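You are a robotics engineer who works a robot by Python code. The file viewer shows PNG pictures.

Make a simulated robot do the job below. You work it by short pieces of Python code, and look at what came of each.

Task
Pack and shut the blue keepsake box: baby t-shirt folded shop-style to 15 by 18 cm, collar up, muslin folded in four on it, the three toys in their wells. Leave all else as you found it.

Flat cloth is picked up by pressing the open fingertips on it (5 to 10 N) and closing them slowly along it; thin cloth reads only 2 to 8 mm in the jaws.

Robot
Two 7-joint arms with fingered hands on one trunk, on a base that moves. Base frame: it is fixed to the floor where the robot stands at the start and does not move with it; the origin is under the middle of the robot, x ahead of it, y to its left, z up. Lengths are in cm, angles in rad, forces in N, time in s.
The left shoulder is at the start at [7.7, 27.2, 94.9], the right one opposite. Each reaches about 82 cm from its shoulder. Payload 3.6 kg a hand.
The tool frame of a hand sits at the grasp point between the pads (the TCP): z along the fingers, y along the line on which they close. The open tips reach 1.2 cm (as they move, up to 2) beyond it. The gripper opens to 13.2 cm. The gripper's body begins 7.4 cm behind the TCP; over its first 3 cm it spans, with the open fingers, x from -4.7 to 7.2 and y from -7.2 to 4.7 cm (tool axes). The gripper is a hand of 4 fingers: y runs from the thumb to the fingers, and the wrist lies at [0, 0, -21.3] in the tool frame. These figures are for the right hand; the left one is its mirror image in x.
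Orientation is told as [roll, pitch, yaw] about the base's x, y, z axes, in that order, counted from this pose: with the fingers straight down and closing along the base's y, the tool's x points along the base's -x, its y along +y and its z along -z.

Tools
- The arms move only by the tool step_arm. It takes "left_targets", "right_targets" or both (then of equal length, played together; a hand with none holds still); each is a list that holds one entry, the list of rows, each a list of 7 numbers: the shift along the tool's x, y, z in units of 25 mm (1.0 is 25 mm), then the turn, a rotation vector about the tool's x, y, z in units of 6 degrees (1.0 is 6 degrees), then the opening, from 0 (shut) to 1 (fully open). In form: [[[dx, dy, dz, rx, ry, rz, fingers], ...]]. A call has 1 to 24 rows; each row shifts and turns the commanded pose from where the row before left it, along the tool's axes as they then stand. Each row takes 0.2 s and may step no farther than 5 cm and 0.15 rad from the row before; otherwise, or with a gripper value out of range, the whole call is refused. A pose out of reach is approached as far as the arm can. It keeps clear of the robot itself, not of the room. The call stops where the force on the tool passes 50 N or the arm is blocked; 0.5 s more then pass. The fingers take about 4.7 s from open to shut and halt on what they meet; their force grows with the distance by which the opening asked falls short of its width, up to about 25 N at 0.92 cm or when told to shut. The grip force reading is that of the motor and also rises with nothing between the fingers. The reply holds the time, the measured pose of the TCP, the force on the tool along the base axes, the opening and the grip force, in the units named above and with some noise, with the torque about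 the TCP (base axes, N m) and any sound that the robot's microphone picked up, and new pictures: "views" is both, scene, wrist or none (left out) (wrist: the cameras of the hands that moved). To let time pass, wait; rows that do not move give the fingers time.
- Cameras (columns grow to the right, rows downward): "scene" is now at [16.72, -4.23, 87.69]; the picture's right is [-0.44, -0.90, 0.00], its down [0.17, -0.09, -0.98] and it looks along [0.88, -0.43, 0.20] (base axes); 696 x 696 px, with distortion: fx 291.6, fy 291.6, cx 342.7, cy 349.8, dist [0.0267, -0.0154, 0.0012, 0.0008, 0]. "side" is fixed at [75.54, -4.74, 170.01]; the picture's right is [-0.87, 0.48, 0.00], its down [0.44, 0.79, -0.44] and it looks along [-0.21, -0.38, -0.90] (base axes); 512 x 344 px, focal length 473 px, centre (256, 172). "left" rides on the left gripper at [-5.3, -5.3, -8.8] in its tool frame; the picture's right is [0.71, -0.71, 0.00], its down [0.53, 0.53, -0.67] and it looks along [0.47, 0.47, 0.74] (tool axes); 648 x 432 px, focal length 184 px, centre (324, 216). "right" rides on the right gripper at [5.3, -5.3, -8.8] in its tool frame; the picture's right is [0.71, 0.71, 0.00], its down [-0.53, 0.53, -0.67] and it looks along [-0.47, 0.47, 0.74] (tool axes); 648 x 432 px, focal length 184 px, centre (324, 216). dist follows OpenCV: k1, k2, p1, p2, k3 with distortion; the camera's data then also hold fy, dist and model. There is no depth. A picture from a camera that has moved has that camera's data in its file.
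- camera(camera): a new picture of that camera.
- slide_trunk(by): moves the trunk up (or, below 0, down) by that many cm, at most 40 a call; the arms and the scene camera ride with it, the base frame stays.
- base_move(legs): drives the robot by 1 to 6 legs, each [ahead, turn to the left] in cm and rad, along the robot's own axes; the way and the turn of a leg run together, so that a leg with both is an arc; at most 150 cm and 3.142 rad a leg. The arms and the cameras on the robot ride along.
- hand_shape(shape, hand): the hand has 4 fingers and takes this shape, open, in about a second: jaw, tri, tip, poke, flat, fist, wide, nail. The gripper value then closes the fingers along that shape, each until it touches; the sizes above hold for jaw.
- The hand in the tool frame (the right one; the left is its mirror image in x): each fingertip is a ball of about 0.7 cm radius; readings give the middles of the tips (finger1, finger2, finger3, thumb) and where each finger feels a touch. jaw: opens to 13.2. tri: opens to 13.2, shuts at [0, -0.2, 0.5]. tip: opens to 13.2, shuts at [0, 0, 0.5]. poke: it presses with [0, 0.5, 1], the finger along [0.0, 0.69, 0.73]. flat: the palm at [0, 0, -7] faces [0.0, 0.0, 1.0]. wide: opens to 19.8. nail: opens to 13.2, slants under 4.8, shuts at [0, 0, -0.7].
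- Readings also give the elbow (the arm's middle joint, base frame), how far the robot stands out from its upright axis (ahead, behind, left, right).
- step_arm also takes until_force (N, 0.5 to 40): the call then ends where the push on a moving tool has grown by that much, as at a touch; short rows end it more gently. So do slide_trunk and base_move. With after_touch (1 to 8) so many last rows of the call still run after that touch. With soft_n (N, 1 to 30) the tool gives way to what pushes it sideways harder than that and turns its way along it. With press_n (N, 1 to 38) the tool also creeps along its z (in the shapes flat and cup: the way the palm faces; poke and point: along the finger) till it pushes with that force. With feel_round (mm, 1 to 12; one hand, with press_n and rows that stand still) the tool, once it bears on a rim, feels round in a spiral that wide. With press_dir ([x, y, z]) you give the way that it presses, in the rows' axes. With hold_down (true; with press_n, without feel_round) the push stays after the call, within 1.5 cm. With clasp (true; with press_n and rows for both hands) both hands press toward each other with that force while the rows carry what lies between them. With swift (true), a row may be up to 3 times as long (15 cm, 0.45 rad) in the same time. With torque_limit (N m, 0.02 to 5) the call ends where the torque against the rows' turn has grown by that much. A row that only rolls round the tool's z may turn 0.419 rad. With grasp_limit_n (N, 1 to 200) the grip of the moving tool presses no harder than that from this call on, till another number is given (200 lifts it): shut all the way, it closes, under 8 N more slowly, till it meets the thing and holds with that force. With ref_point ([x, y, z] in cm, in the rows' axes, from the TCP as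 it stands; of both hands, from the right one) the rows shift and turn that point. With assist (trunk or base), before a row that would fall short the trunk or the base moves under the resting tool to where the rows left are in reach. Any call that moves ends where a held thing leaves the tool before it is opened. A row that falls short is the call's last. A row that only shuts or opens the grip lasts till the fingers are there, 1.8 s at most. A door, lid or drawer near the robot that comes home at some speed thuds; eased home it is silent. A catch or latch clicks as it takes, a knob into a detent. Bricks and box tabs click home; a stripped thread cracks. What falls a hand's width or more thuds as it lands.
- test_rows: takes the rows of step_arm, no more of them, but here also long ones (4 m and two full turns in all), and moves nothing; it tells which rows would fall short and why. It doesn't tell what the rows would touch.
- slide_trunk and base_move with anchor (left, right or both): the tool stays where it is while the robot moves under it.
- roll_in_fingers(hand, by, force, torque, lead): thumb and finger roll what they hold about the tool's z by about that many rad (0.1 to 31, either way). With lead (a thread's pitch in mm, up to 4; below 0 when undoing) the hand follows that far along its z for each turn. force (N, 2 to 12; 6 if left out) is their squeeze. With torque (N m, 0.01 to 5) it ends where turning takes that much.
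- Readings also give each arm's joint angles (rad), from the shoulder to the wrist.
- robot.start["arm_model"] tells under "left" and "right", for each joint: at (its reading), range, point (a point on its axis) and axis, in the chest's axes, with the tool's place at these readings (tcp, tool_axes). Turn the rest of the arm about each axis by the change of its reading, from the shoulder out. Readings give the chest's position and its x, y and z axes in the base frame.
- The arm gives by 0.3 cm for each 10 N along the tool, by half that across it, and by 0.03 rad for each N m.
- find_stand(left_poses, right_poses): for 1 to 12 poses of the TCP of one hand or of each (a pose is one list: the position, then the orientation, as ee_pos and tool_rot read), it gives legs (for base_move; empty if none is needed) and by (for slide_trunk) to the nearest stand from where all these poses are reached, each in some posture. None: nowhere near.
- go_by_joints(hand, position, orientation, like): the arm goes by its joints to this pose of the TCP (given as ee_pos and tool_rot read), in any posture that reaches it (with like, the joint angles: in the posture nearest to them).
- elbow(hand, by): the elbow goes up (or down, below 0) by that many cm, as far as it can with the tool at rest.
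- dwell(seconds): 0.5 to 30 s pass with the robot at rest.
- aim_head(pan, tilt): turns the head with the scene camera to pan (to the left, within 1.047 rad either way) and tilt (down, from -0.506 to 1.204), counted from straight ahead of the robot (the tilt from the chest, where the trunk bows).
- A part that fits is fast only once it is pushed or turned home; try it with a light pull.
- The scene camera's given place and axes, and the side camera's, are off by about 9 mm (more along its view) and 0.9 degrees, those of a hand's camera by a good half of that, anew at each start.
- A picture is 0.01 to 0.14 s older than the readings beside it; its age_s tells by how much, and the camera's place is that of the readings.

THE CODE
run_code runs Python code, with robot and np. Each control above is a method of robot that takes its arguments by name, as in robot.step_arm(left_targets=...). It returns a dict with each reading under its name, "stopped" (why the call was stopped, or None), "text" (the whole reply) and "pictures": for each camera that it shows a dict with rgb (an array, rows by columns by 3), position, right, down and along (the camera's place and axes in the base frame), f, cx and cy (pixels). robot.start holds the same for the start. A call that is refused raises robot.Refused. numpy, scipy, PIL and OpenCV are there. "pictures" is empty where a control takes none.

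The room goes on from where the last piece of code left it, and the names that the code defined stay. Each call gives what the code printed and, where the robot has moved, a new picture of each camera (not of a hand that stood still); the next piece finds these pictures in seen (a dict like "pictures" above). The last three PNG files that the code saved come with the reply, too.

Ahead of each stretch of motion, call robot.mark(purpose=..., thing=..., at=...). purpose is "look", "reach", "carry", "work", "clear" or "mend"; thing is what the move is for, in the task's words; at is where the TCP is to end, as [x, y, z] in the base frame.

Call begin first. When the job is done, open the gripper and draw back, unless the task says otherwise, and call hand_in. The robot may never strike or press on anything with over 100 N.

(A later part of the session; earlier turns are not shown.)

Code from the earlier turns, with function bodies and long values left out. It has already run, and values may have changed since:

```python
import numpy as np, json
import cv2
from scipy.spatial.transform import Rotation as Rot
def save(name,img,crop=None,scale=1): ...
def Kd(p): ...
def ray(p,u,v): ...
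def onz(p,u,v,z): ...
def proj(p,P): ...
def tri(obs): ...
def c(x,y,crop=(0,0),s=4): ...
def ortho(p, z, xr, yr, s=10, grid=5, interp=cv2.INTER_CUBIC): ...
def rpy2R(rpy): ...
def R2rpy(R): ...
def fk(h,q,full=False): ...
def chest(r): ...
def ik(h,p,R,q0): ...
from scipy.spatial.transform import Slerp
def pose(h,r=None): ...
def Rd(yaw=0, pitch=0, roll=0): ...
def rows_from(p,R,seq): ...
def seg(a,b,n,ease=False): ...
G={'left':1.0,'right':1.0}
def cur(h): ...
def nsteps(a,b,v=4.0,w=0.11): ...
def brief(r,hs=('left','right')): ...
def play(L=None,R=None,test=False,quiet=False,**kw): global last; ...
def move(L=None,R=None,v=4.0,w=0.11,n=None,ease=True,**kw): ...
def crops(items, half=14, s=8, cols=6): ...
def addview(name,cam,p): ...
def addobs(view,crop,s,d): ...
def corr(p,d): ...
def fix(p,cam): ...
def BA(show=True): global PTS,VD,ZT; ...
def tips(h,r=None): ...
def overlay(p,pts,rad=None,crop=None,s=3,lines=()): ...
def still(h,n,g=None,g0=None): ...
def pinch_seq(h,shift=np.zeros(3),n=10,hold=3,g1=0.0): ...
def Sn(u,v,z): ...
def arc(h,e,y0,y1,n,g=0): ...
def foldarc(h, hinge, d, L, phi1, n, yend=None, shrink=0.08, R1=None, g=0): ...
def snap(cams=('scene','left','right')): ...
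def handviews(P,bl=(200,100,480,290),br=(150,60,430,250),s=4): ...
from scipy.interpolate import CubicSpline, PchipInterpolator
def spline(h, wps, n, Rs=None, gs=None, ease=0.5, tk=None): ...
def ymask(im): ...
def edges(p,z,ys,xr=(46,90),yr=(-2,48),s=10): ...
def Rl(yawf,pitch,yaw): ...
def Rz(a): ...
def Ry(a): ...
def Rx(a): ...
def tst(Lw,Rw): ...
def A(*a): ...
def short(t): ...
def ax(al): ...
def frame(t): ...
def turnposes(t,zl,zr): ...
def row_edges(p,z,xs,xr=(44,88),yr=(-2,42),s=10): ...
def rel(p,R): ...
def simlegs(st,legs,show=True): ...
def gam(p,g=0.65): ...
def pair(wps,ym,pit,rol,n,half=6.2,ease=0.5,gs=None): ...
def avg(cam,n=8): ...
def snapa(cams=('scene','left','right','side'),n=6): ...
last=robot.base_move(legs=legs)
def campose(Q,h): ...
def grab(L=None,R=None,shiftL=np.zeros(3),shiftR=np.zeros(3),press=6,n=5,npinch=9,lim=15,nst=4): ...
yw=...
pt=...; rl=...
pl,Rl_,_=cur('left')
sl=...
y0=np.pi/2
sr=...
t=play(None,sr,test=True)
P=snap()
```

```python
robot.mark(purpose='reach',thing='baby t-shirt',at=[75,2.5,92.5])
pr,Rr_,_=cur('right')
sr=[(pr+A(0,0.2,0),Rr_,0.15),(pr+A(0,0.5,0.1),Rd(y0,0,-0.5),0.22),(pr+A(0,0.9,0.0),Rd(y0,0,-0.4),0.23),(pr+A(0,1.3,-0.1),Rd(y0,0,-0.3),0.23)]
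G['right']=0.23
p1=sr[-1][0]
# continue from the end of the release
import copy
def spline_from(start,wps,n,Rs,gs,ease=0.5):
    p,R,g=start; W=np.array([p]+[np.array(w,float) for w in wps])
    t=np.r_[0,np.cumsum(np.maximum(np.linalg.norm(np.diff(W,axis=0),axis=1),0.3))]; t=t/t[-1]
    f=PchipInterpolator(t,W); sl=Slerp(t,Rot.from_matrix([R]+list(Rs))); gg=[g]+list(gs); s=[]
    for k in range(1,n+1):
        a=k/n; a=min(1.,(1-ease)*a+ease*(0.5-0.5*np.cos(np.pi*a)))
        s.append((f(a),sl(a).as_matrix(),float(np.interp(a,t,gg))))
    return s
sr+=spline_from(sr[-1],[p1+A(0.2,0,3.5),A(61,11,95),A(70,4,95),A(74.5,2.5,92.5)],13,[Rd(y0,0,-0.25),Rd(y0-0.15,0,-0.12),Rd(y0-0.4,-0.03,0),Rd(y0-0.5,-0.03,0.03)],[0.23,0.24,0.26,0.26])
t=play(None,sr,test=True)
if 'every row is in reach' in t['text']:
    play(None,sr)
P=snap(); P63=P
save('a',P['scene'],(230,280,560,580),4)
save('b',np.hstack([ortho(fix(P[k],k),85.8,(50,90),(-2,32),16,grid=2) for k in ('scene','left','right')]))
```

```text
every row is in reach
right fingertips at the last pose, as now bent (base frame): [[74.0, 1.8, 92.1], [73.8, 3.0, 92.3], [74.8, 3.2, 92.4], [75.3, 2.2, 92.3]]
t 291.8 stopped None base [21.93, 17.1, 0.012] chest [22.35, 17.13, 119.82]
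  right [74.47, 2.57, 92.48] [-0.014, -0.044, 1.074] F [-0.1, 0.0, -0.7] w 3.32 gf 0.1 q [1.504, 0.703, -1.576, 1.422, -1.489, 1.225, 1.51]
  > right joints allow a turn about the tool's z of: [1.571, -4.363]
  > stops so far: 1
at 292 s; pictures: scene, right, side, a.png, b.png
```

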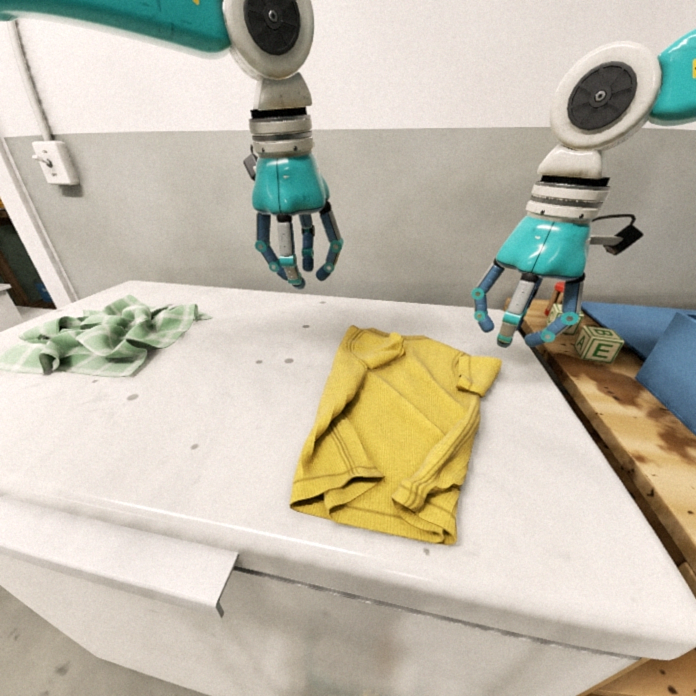

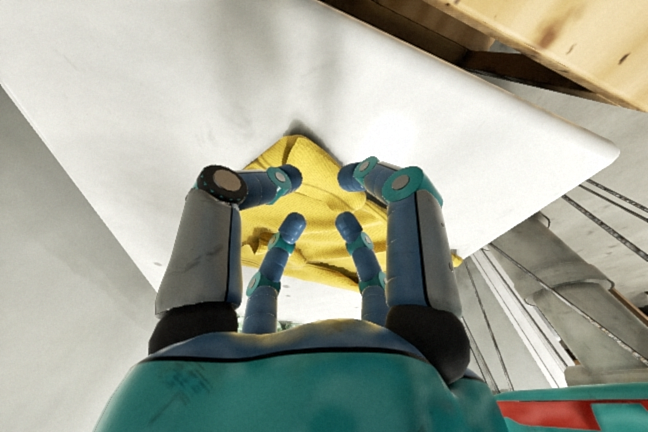

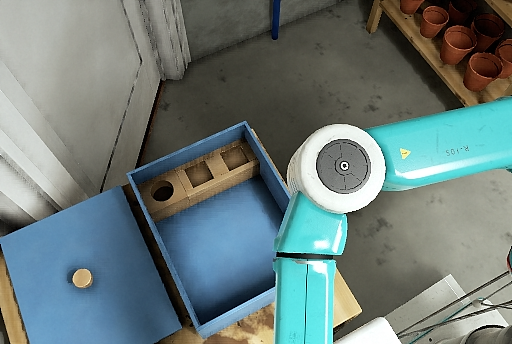

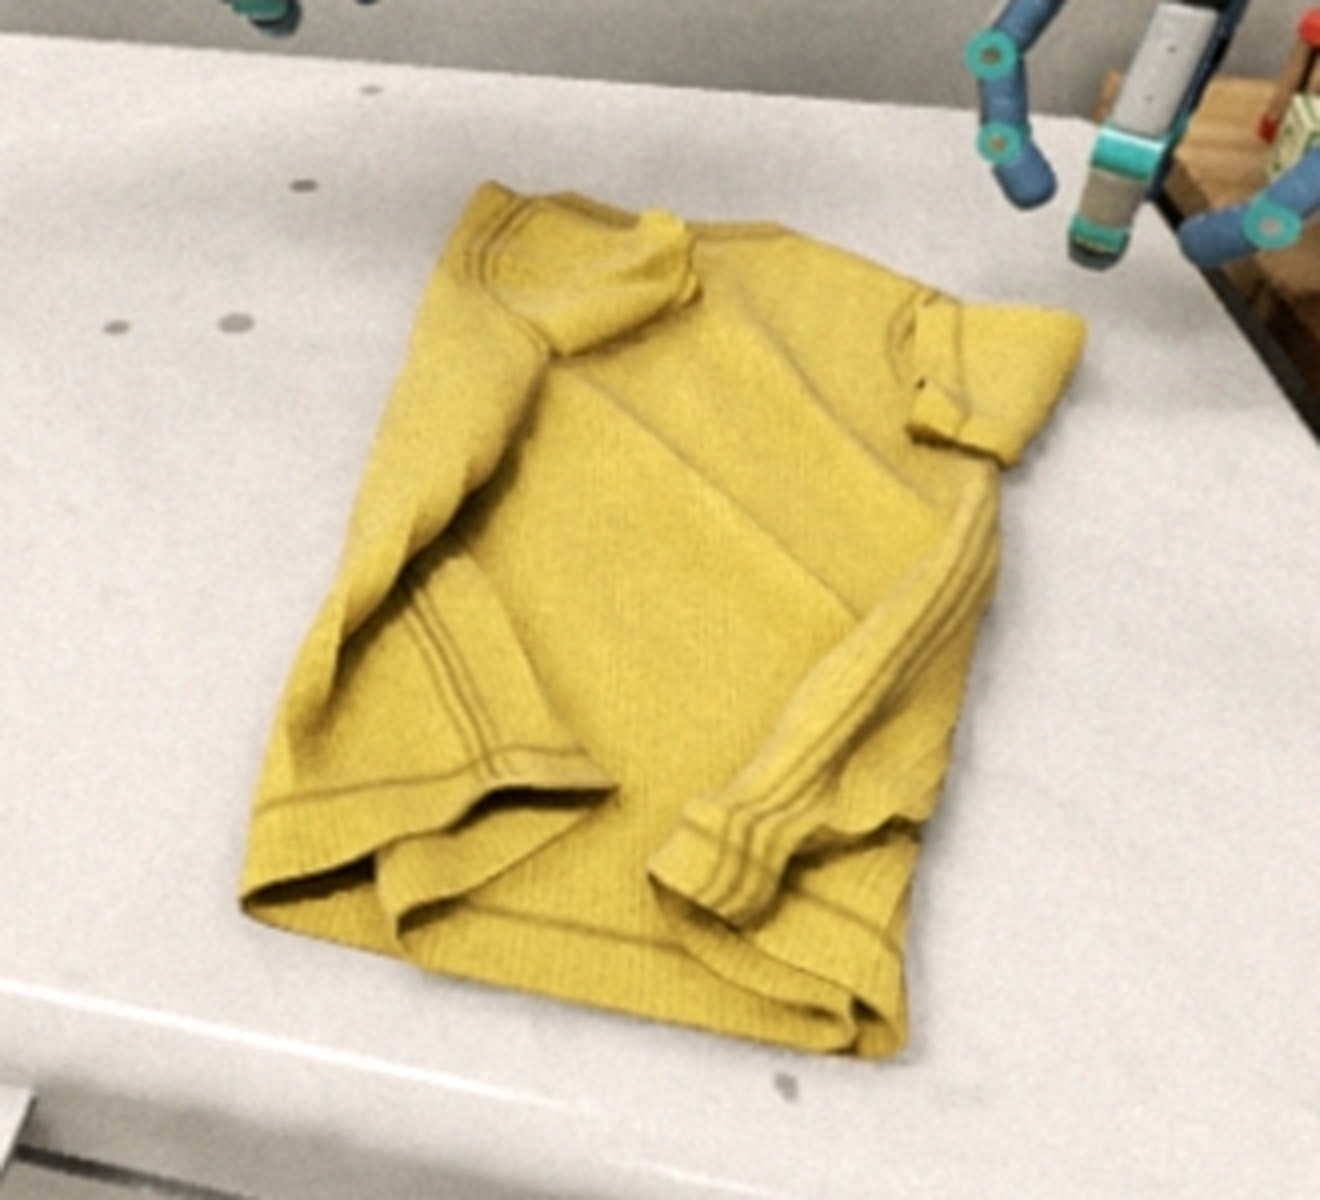

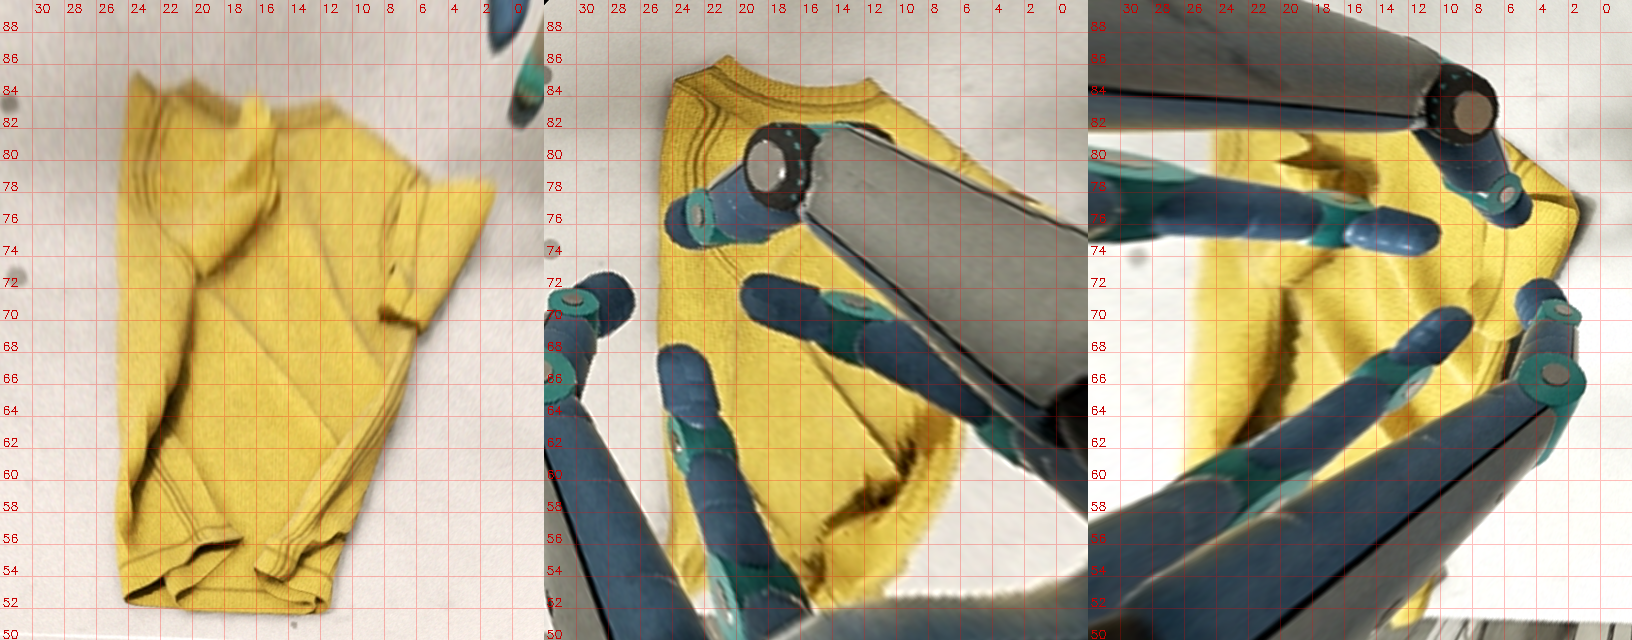

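```python
robot.mark(purpose='reach',thing='baby t-shirt',at=[76.95,3.45,86.2])
ywr=np.pi/2-0.55
sr=spline('right',[A(76.6,3.3,89.5),A(76.95,3.45,86.6)],6,Rs=[Rd(ywr,0,0.04),Rd(ywr,0,0.05)],gs=[0.26,0.26])
play(None,sr,quiet=True)
play(None,still('right',4),press_n=6)
play(None,pinch_seq('right',A(0,0.9,0),n=9),press_n=6,grasp_limit_n=15)
print(last['right_fingertips'])
P=snap(); P64=P
save('a',P['scene'],(330,270,560,480),5)
save('b',P['right'],(180,100,460,300),4)
```

```text
t 294.4 stopped None base [21.93, 17.1, 0.012] chest [22.28, 17.16, 119.82]
  right [76.88, 3.5, 86.06] [0.026, -0.037, 1.025] F [-0.9, -0.2, 5.5] w 3.4 gf 0.0 q [1.401, 0.539, -1.583, 1.124, -1.475, 1.182, 1.396]
  > left_mean force: [-0.21, -0.2, -0.6]
  > right_mean force: [-0.38, -0.05, 1.81]
  > right joints allow a turn about the tool's z of: [1.571, -4.363]
  > stops so far: 1
t 297.3 stopped None base [21.93, 17.1, 0.012] chest [22.29, 17.15, 119.81]
  right [77.01, 4.41, 85.78] [0.025, -0.037, 1.025] F [-0.6, -1.1, 4.8] w 2.08 gf 14.6 q [1.403, 0.508, -1.585, 1.096, -1.478, 1.182, 1.4]
  > left_mean force: [-0.23, -0.21, -0.61]
  > right_mean force: [-0.28, -1.77, 5.98]
  > right joints allow a turn about the tool's z of: [1.571, -4.363]
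  > stops so far: 1
[[1.03, -0.02, 0.15], [-0.01, 0.97, 0.14], [-0.86, -0.02, 0.11], [0.02, -1.04, 0.21]]
at 297 s; pictures: scene, right, side, a.png, b.png
```

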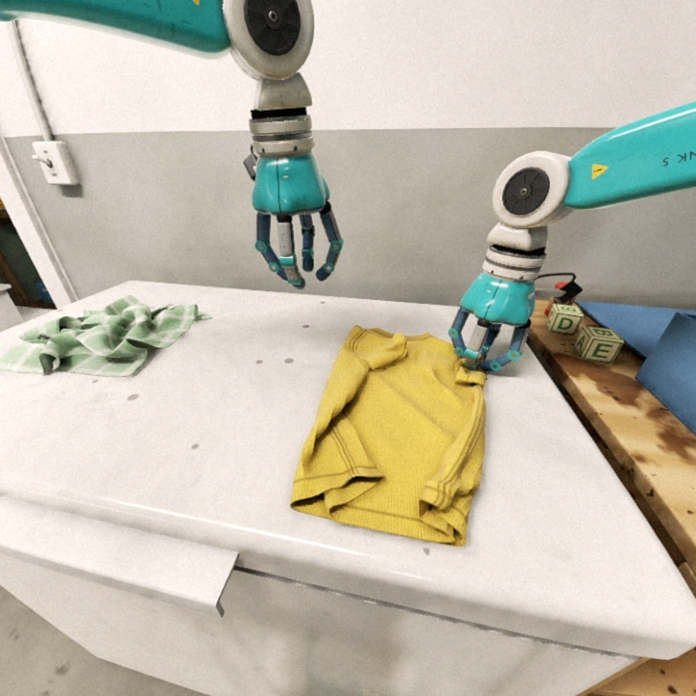

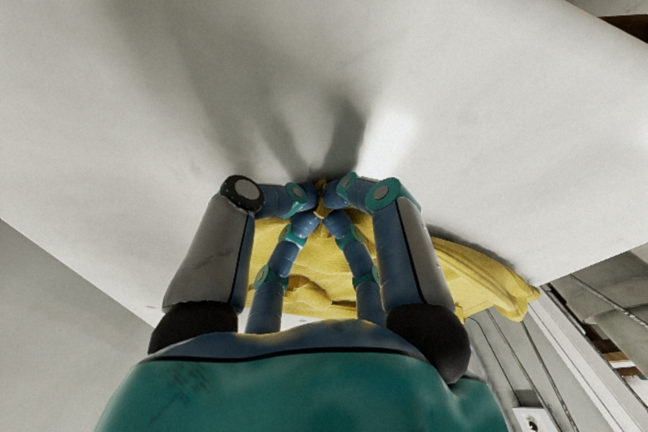

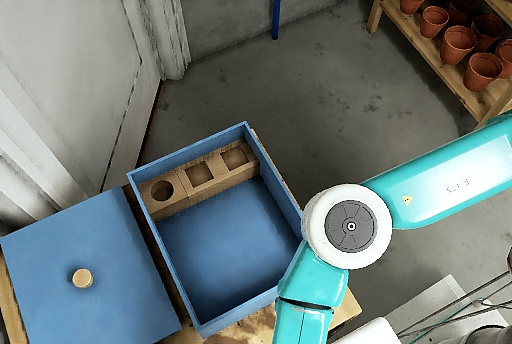

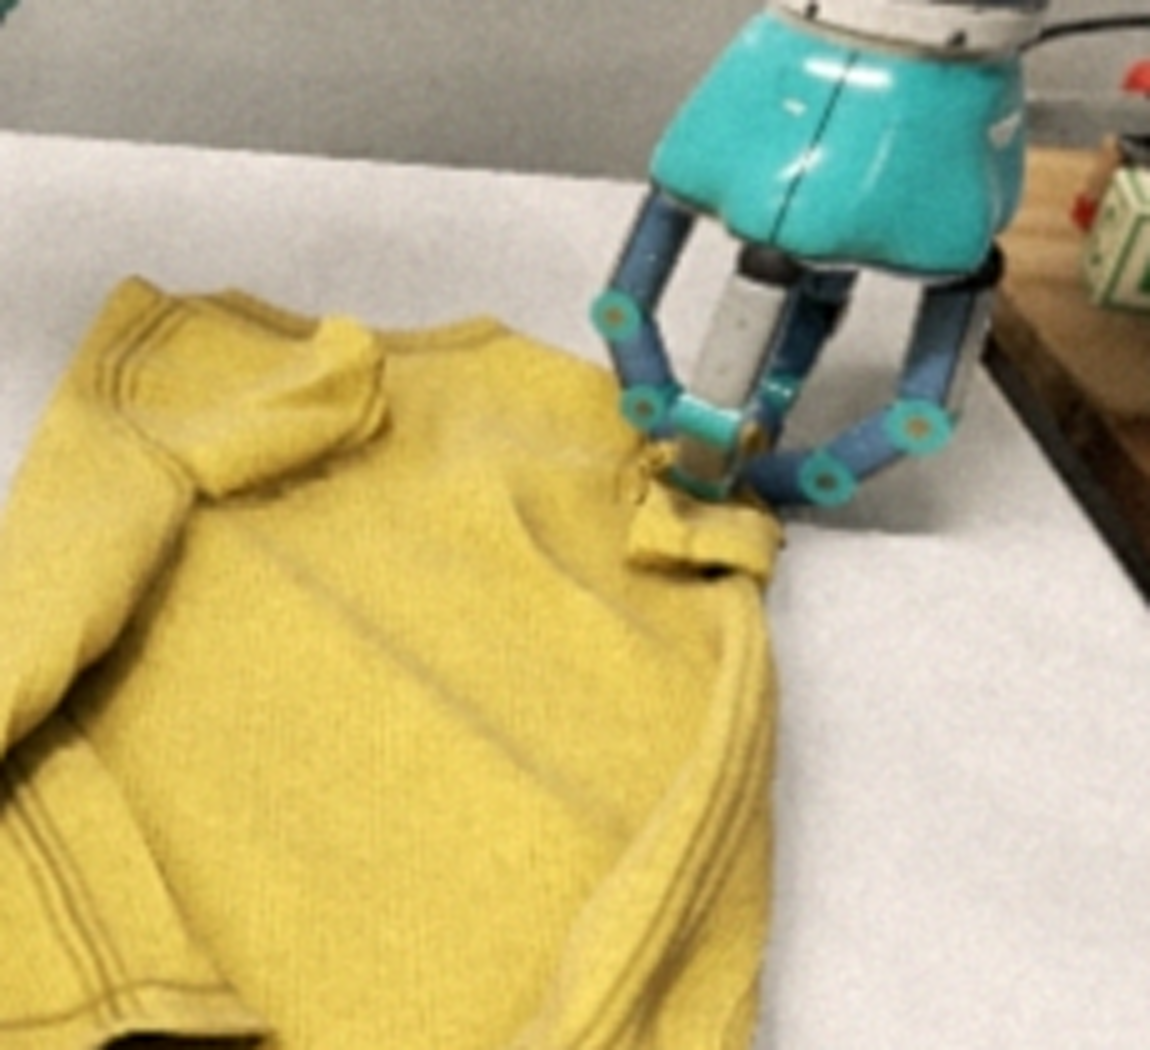

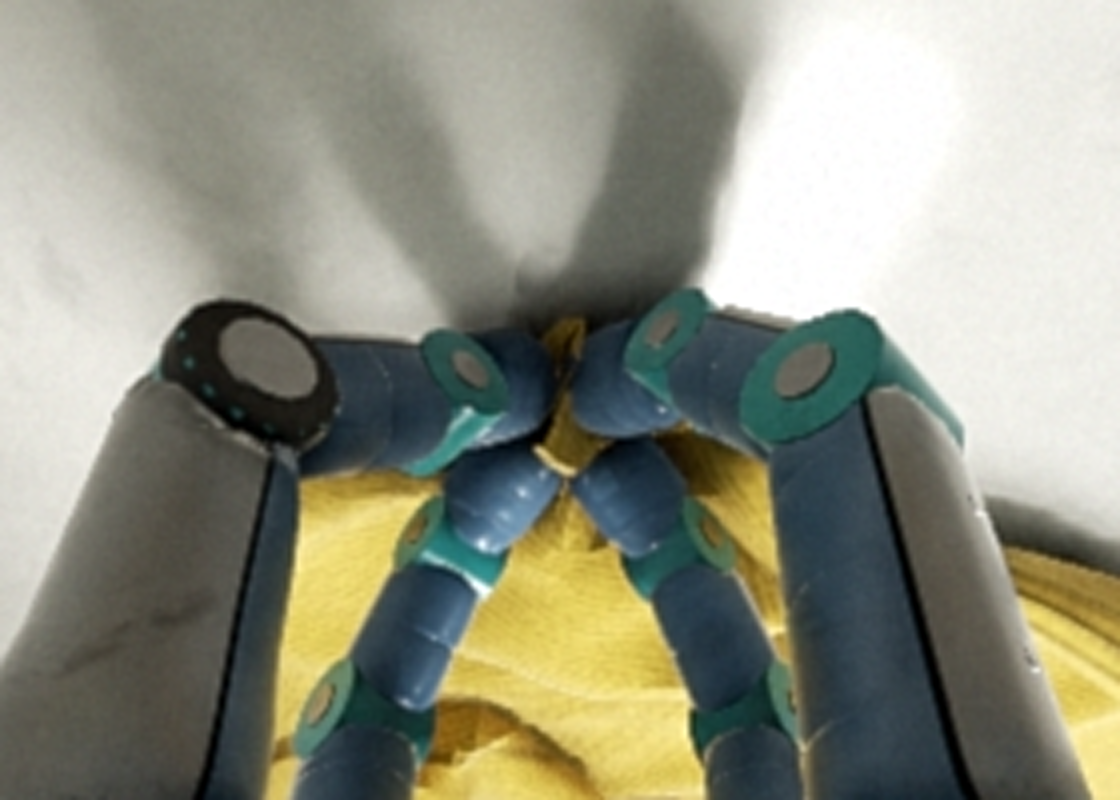

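```python
robot.mark(purpose='work',thing='baby t-shirt',at=[78.2,16.4,89.4])
for rl,pt in ((-0.25,-0.25),(-0.15,-0.25),(-0.05,-0.25)):
    sr=spline('right',[A(77.3,5.6,88.7),A(77.8,9,90.4),A(78.1,12.8,90.6),A(78.2,16.4,89.4)],14,Rs=[Rd(ywr,pt*0.2,rl*0.3),Rd(ywr,pt*0.55,rl*1.0),Rd(ywr,pt*0.85,rl*1.2),Rd(ywr,pt,rl)])
    sl=spline('left',[A(76,35,97)],14,Rs=[Rd(np.pi/2,-0.15,-0.1)])
    t=play(sl,sr,test=True)
    if 'every row is in reach' in t['text']: break
print(rl,pt)
if 'every row is in reach' in t['text']:
    play(sl,sr)
    P=snap(); P65=P
    save('a',P['scene'],(250,260,530,560),4)
    save('b',np.hstack([ortho(fix(P[k],k),85.8,(50,90),(-2,32),16,grid=2) for k in ('scene','left','right')]))
```

```text
every row is in reach
left fingertips at the last pose, as now bent (base frame): [[76.2, 37.2, 96.3], [73.9, 35.0, 96.2], [76.1, 32.8, 96.7], [78.4, 35.0, 96.8]]
right fingertips at the last pose, as now bent (base frame): [[77.7, 15.6, 89.0], [77.4, 16.9, 88.7], [78.7, 17.2, 89.0], [79.0, 15.9, 89.3]]
-0.25 -0.25
t 300.6 stopped None base [21.93, 17.1, 0.012] chest [22.33, 17.14, 119.85]
  left [76.06, 35.03, 97.0] [-0.15, 0.096, 1.548] F [-0.1, -0.3, -0.7] w 3.14 gf 0.1 q [1.468, 0.829, -1.424, 1.513, -1.578, 1.237, 0.958]
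  right [78.17, 16.44, 89.1] [-0.342, 0.071, 0.974] F [1.0, 0.2, -0.8] w 1.52 gf 15.1 q [1.59, 0.045, -1.71, 0.771, -1.655, 1.319, 1.693]
  > left joints allow a turn about the tool's z of: [3.84, -1.92]
  > right joints allow a turn about the tool's z of: [1.222, -4.538]
  > stops so far: 1
at 301 s; pictures: scene, right, left, side, a.png, b.png
```

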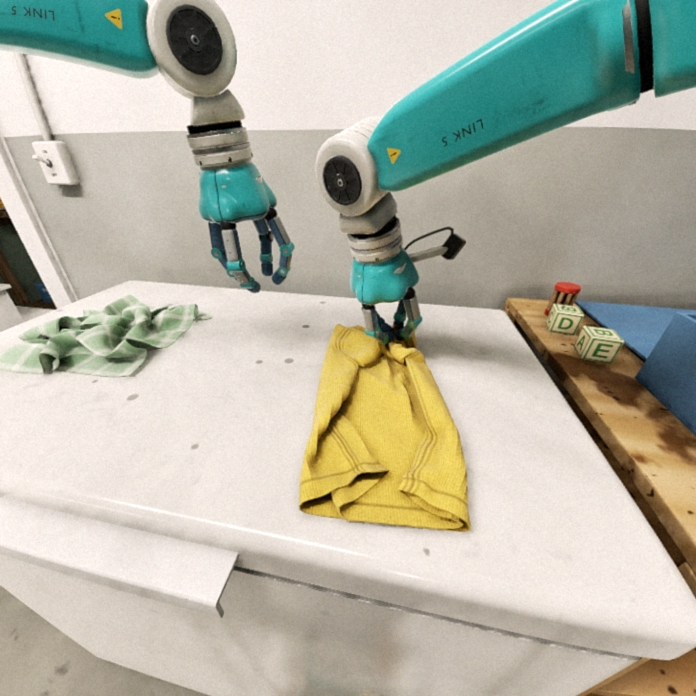

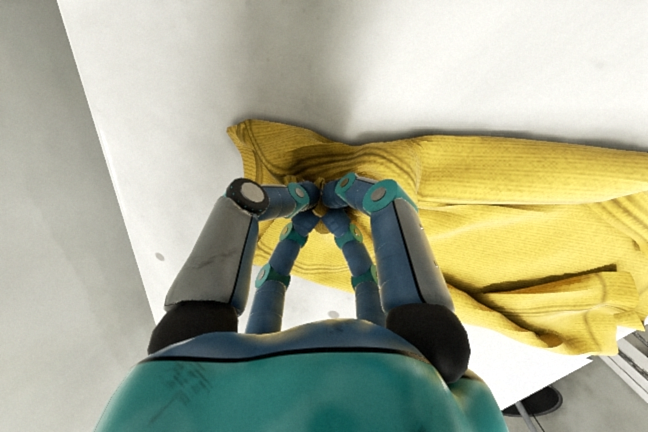

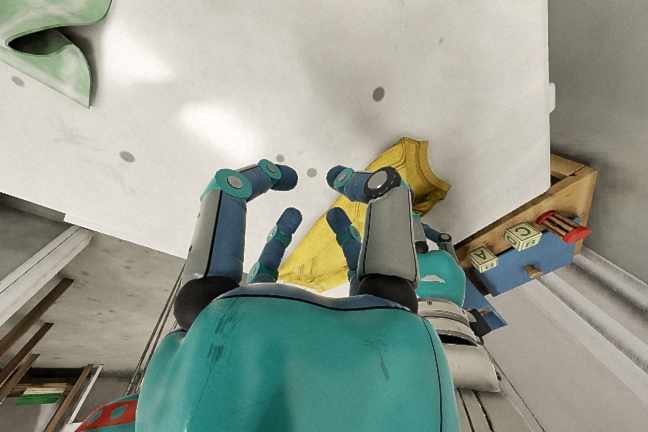

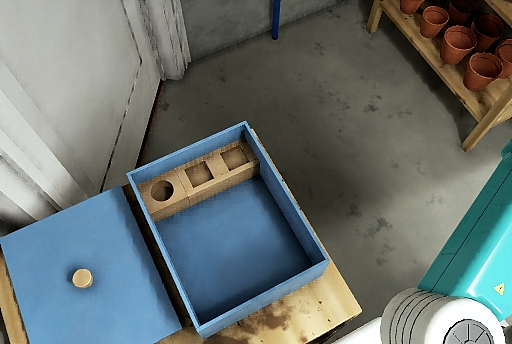

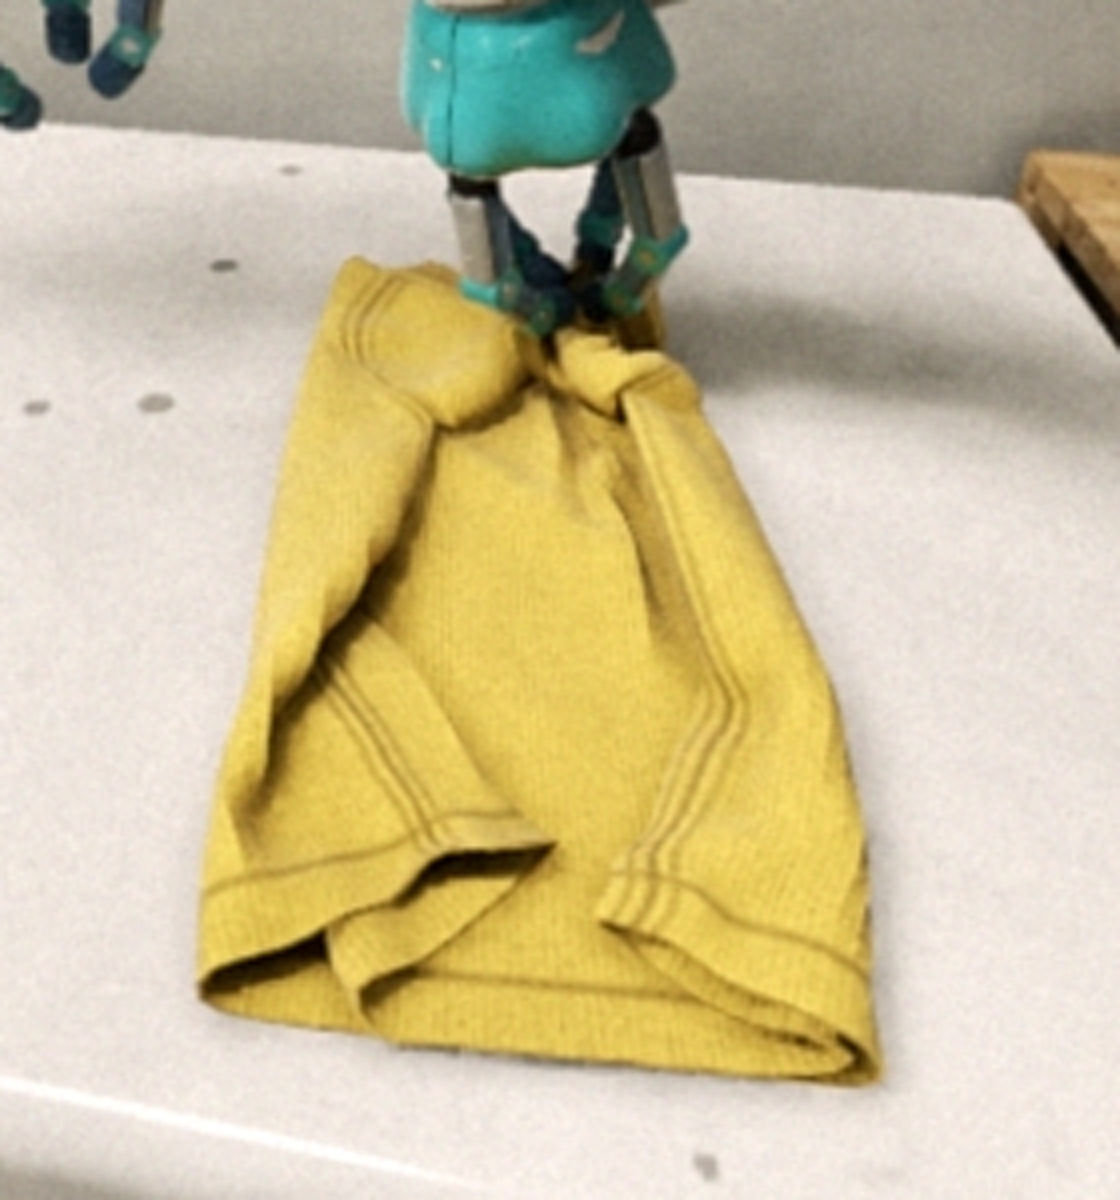

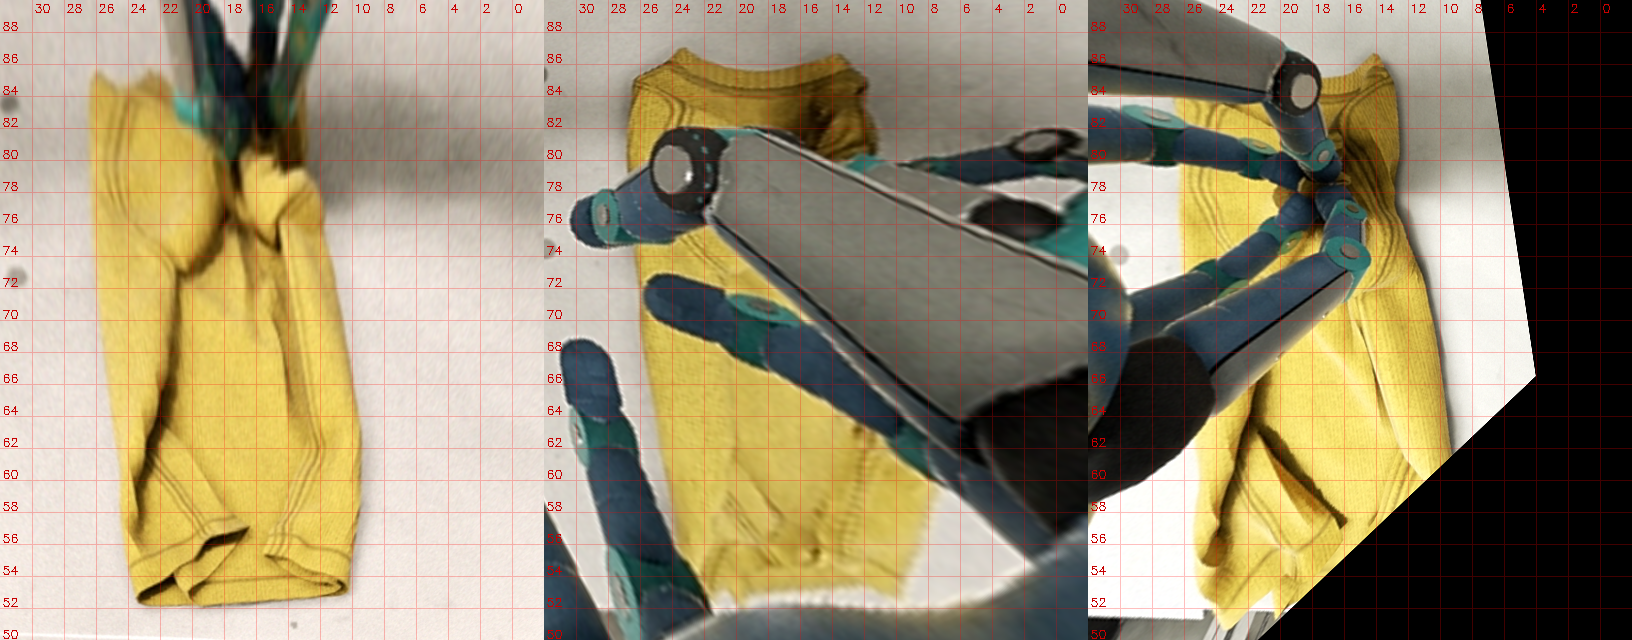

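```python
robot.mark(purpose='clear',thing='baby t-shirt',at=[82,10,95])
pr,Rr_,_=cur('right')
Rq=Rd(ywr,-0.25,-0.05)
sr=[(pr+A(0,0.2,0),Rr_,0.15),(pr+A(0,0.6,-0.1),Rd(ywr,-0.25,-0.18),0.22),(pr+A(0,1.2,-0.2),Rd(ywr,-0.25,-0.11),0.24),(pr+A(0,1.9,-0.3),Rq,0.24),(pr+A(0,2.6,-0.3),Rq,0.24),(pr+A(0,3.0,-0.1),Rq,0.24)]
p1=sr[-1][0]
sr+=spline_from(sr[-1],[p1+A(0,0,3.5),A(80,14,96),A(81,10,96)],9,[Rq,Rd(np.pi/2-0.2,-0.25,0.03),Rd(np.pi/2,-0.25,0.08)],[0.24,0.24,0.24])
t=play(None,sr,test=True)
if 'every row is in reach' in t['text']:
    play(None,sr)
    P=snap(); P66=P
    save('a',P['scene'],(250,260,530,560),4)
    save('b',np.hstack([ortho(fix(P[k],k),85.8,(50,90),(2,34),17,grid=2) for k in ('scene','left','right')]))
```

```text
every row is in reach
right fingertips at the last pose, as now bent (base frame): [[81.1, 9.0, 95.7], [80.1, 10.0, 95.6], [81.1, 10.9, 95.8], [82.0, 10.0, 96.0]]
t 304.0 stopped None base [21.93, 17.1, 0.012] chest [22.34, 17.12, 119.85]
  right [80.99, 9.95, 95.98] [-0.246, -0.075, 1.586] F [0.5, 0.4, -0.9] w 3.14 gf 0.1 q [1.587, 0.513, -1.555, 1.201, -1.587, 1.14, 1.038]
  > right joints allow a turn about the tool's z of: [1.92, -4.014]
  > stops so far: 1
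at 304 s; pictures: scene, right, side, a.png, b.png
```

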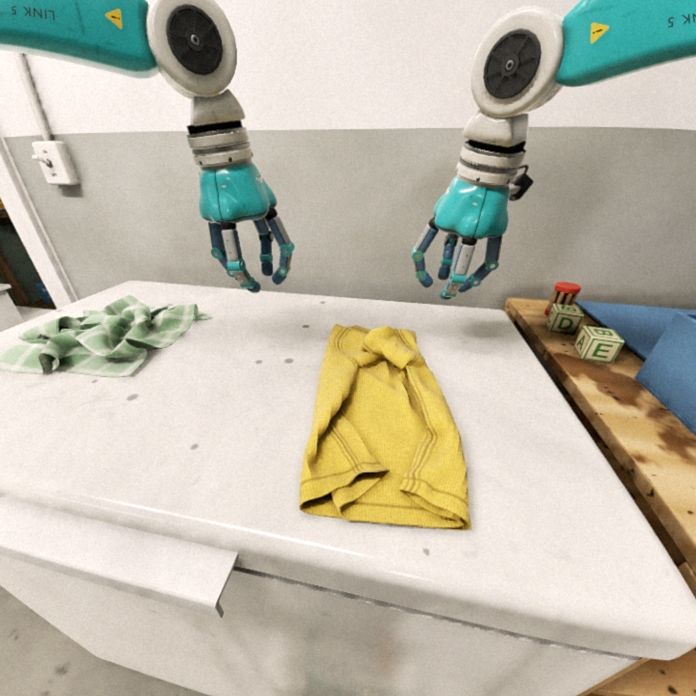

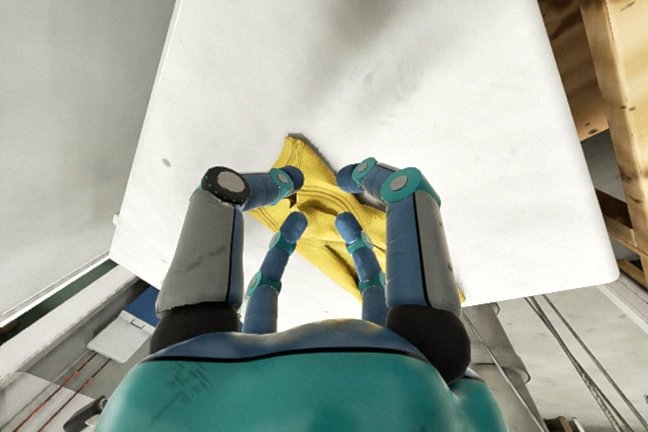

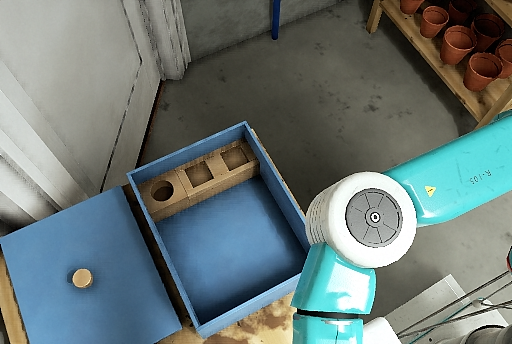

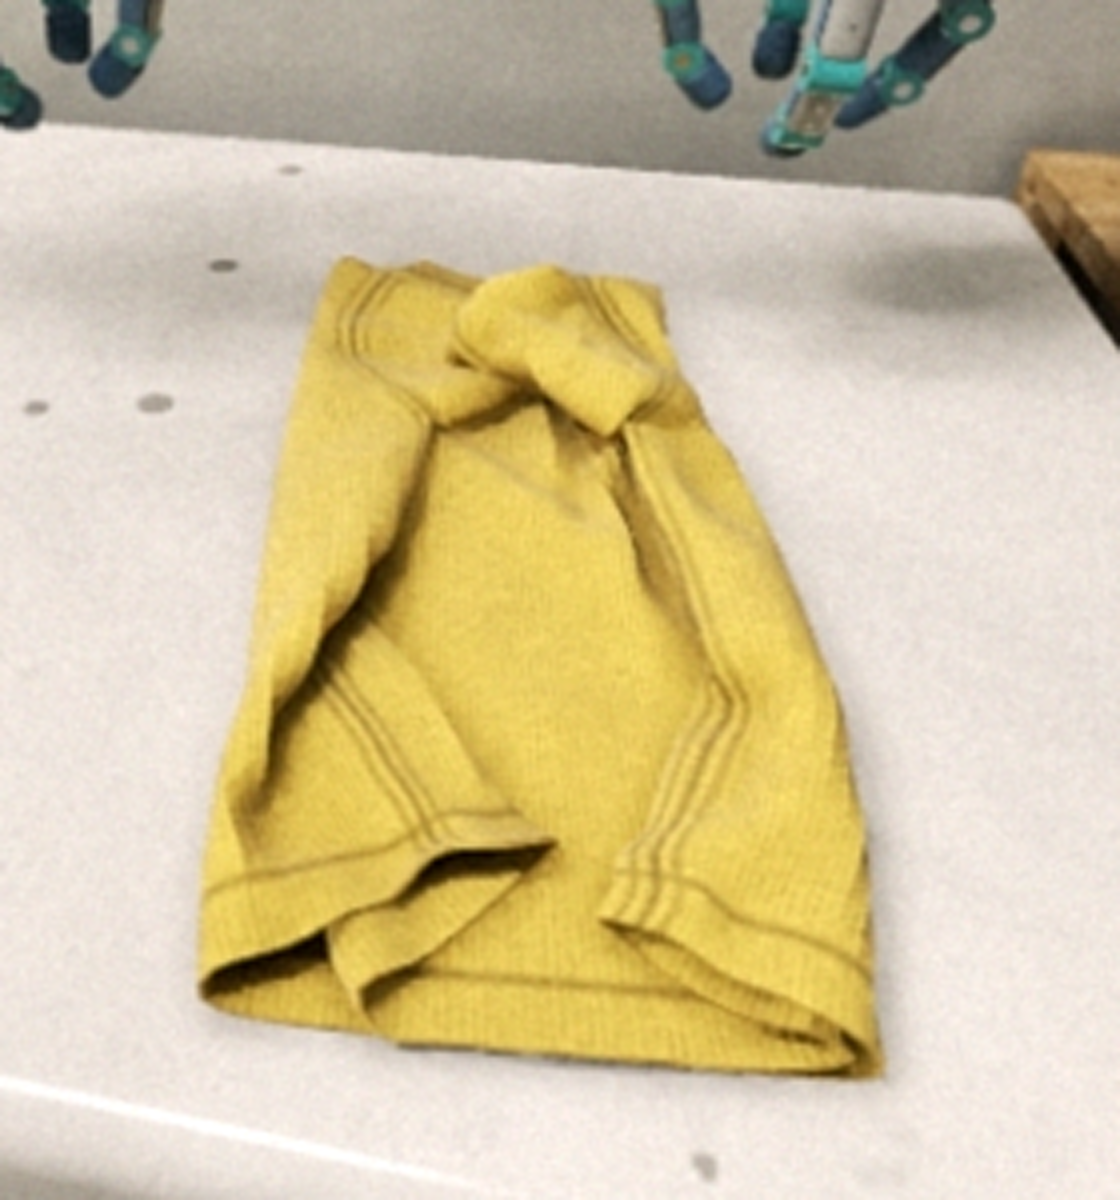

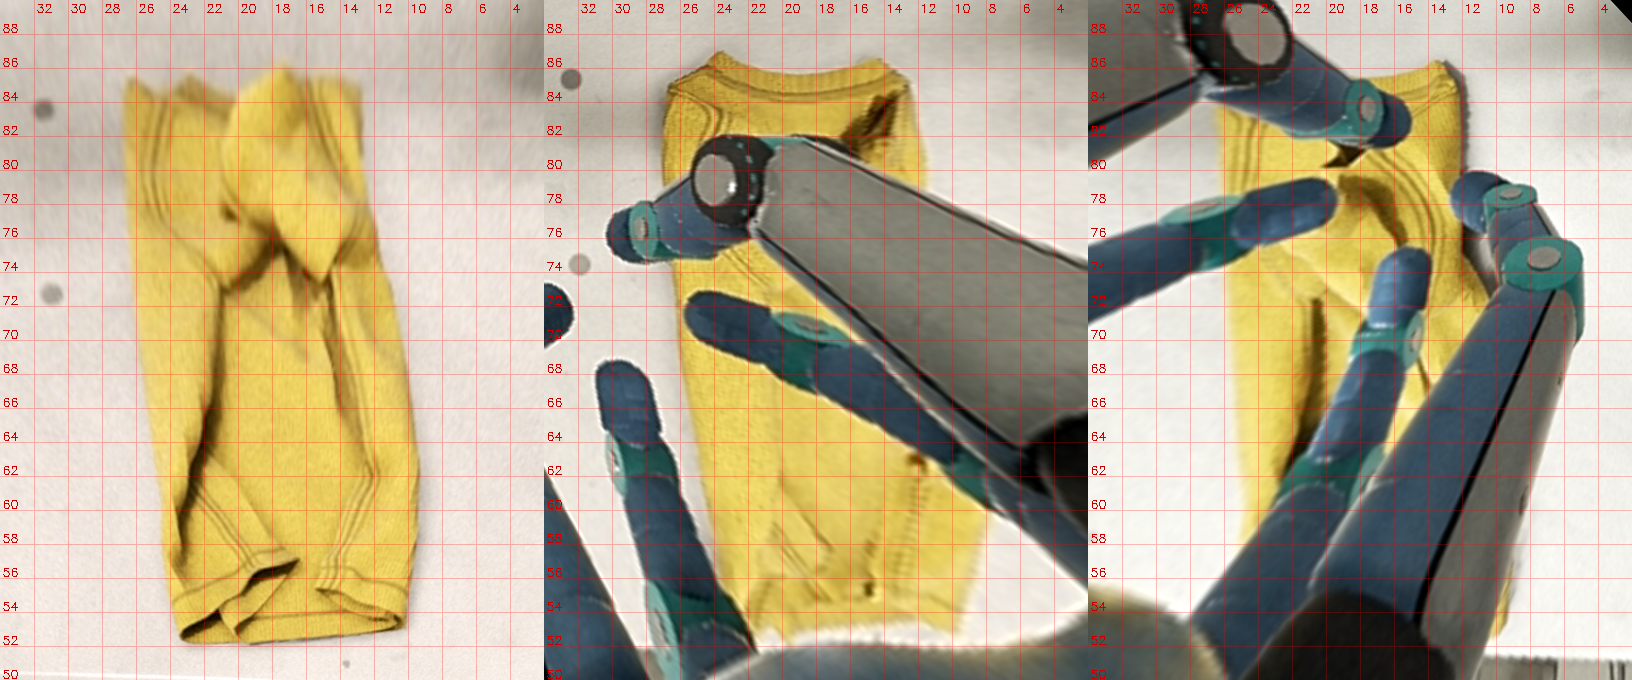

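```python
robot.mark(purpose='reach',thing='baby t-shirt',at=[83.8,19.7,90])
for pt in (0.05,0.0,-0.05,-0.1,-0.15):
    RLs=Rd(np.pi/2,pt,-0.14); RRs=Rd(np.pi/2,pt,0.14)
    txt=short(tst([(A(83.5,25.7,90),RLs,0.24),(A(83.5,25.5,86),RLs,0.24),(A(83.5,25.1,86),RLs,0)],[(A(84,13.7,90),RRs,0.24),(A(84,13.9,86),RRs,0.24),(A(84,14.3,86),RRs,0)]))
    print(pt,txt)
    if 'every row' in txt: break
```

```text
0.05 left hand would fall short: row 1, 2, 3 (row 1: the arm is stretched; short by 1.3 cm and 0.017 rad; the last pose is in reach with the trunk moved by -10.0 cm)
right hand would fall short: row 1, 2, 3 (row 1: the arm is stretched; short by 2.0 cm and 0.07 rad; the last pose is in reach with the trunk moved by -20.0 cm)
0.0 left hand would fall short: row 1, 2, 3 (row 1: the arm is stretched; short by 0.4 cm and 0.0 rad; the last pose is in reach with the trunk moved by -5.0 cm)
right hand would fall short: row 1, 2, 3 (row 1: the arm is stretched; short by 1.4 cm and 0.052 rad; the last pose is in reach with the trunk moved by -15.0 cm)
-0.05 left hand would fall short: row 2, 3 (row 2: the arm is stretched; short by 0.6 cm and 0.0 rad; the last pose is in reach with the trunk moved by -5.0 cm)
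right hand would fall short: row 1, 2, 3 (row 1: the arm is stretched; short by 0.7 cm and 0.017 rad; the last pose is in reach with the trunk moved by -10.0 cm)
-0.1 right hand would fall short: row 2, 3 (row 2: the arm is stretched; short by 2.5 cm and 0.0 rad; the last pose is in reach with the trunk moved by -5.0 cm)
-0.15 every row is in reach
at 304 s; pictures: scene, side
```

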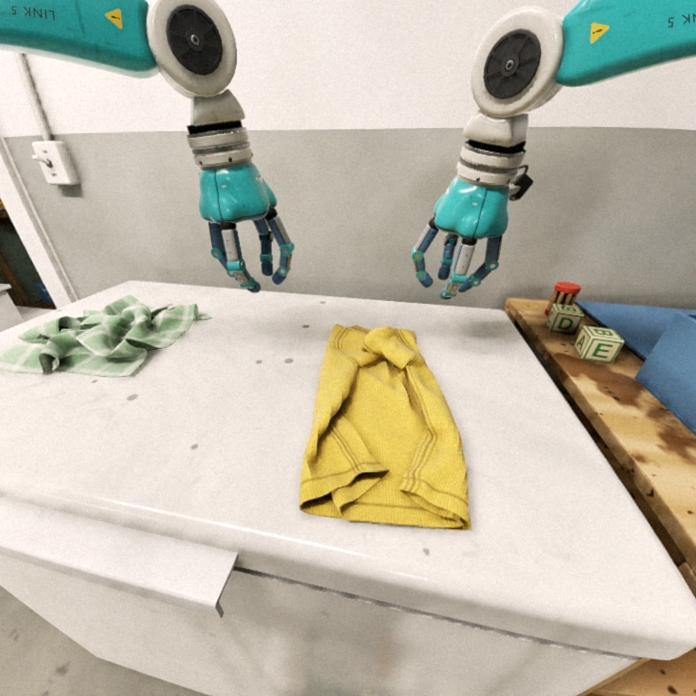

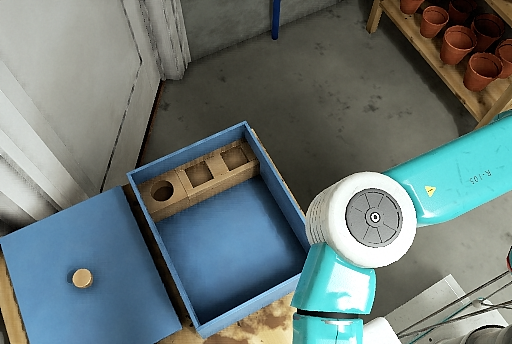

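```python
robot.mark(purpose='reach',thing='baby t-shirt',at=[83.4,19.7,90])
last=robot.slide_trunk(by=-10,anchor='both'); brief(last)
for pt in (0.0,-0.03,-0.06,-0.1):
    RLs=Rd(np.pi/2,pt,-0.16); RRs=Rd(np.pi/2,pt,0.16)
    txt=short(tst([(A(83.2,25.7,90),RLs,0.24),(A(83.2,25.5,86),RLs,0.24),(A(82.9,25.1,86),RLs,0)],[(A(83.6,13.7,90),RRs,0.24),(A(83.6,13.9,86),RRs,0.24),(A(83.3,14.3,86),RRs,0)]))
    print(pt,txt)
    if 'every row' in txt: break
move(L=(A(83.0,25.9,90.5),RLs,0.24),R=(A(83.4,13.5,90.5),RRs,0.24),n=9)
P=snap(); P67=P
ims=[ortho(fix(P[k],k),86.0,(72,92),(6,32),28,grid=2) for k in ('left','right')]
for im in ims:
    for h in ('left','right'):
        for t in tips(h):
            cv2.circle(im,(int((32-t[1])*28),int((92-t[0])*28)),20,(0,0,255),1)
save('b',np.hstack(ims))
```

```text
t 306.1 stopped None base [21.93, 17.1, 0.012] chest [23.02, 17.14, 109.95]
  left [76.06, 35.02, 97.07] [-0.152, 0.094, 1.548] F [0.0, -0.2, -0.5] w 3.14 gf 0.0 q [1.644, 0.904, -1.34, 1.541, -1.454, 1.403, 0.955]
  right [81.06, 9.94, 96.16] [-0.248, -0.075, 1.583] F [0.5, 0.4, -0.9] w 3.14 gf 0.0 q [1.763, 0.599, -1.48, 1.25, -1.487, 1.295, 1.026]
  > stops so far: 1
0.0 every row is in reach
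t 308.3 stopped None base [21.93, 17.1, 0.012] chest [23.05, 17.15, 109.94]
  left [83.01, 25.91, 90.45] [0.003, 0.162, 1.575] F [-0.1, -0.4, -0.7] w 3.14 gf 0.1 q [1.62, 0.374, -1.344, 0.703, -1.372, 1.447, 0.627]
  right [83.29, 13.63, 90.34] [0.002, -0.164, 1.574] F [-0.3, 0.0, -0.8] w 3.14 gf 0.0 q [1.67, 0.229, -1.405, 0.513, -1.304, 1.435, 0.6]
  > left joints allow a turn about the tool's z of: [3.491, -2.443]
  > right joints allow a turn about the tool's z of: [2.443, -3.491]
  > stops so far: 1
at 308 s; pictures: scene, right, left, side, b.png
```

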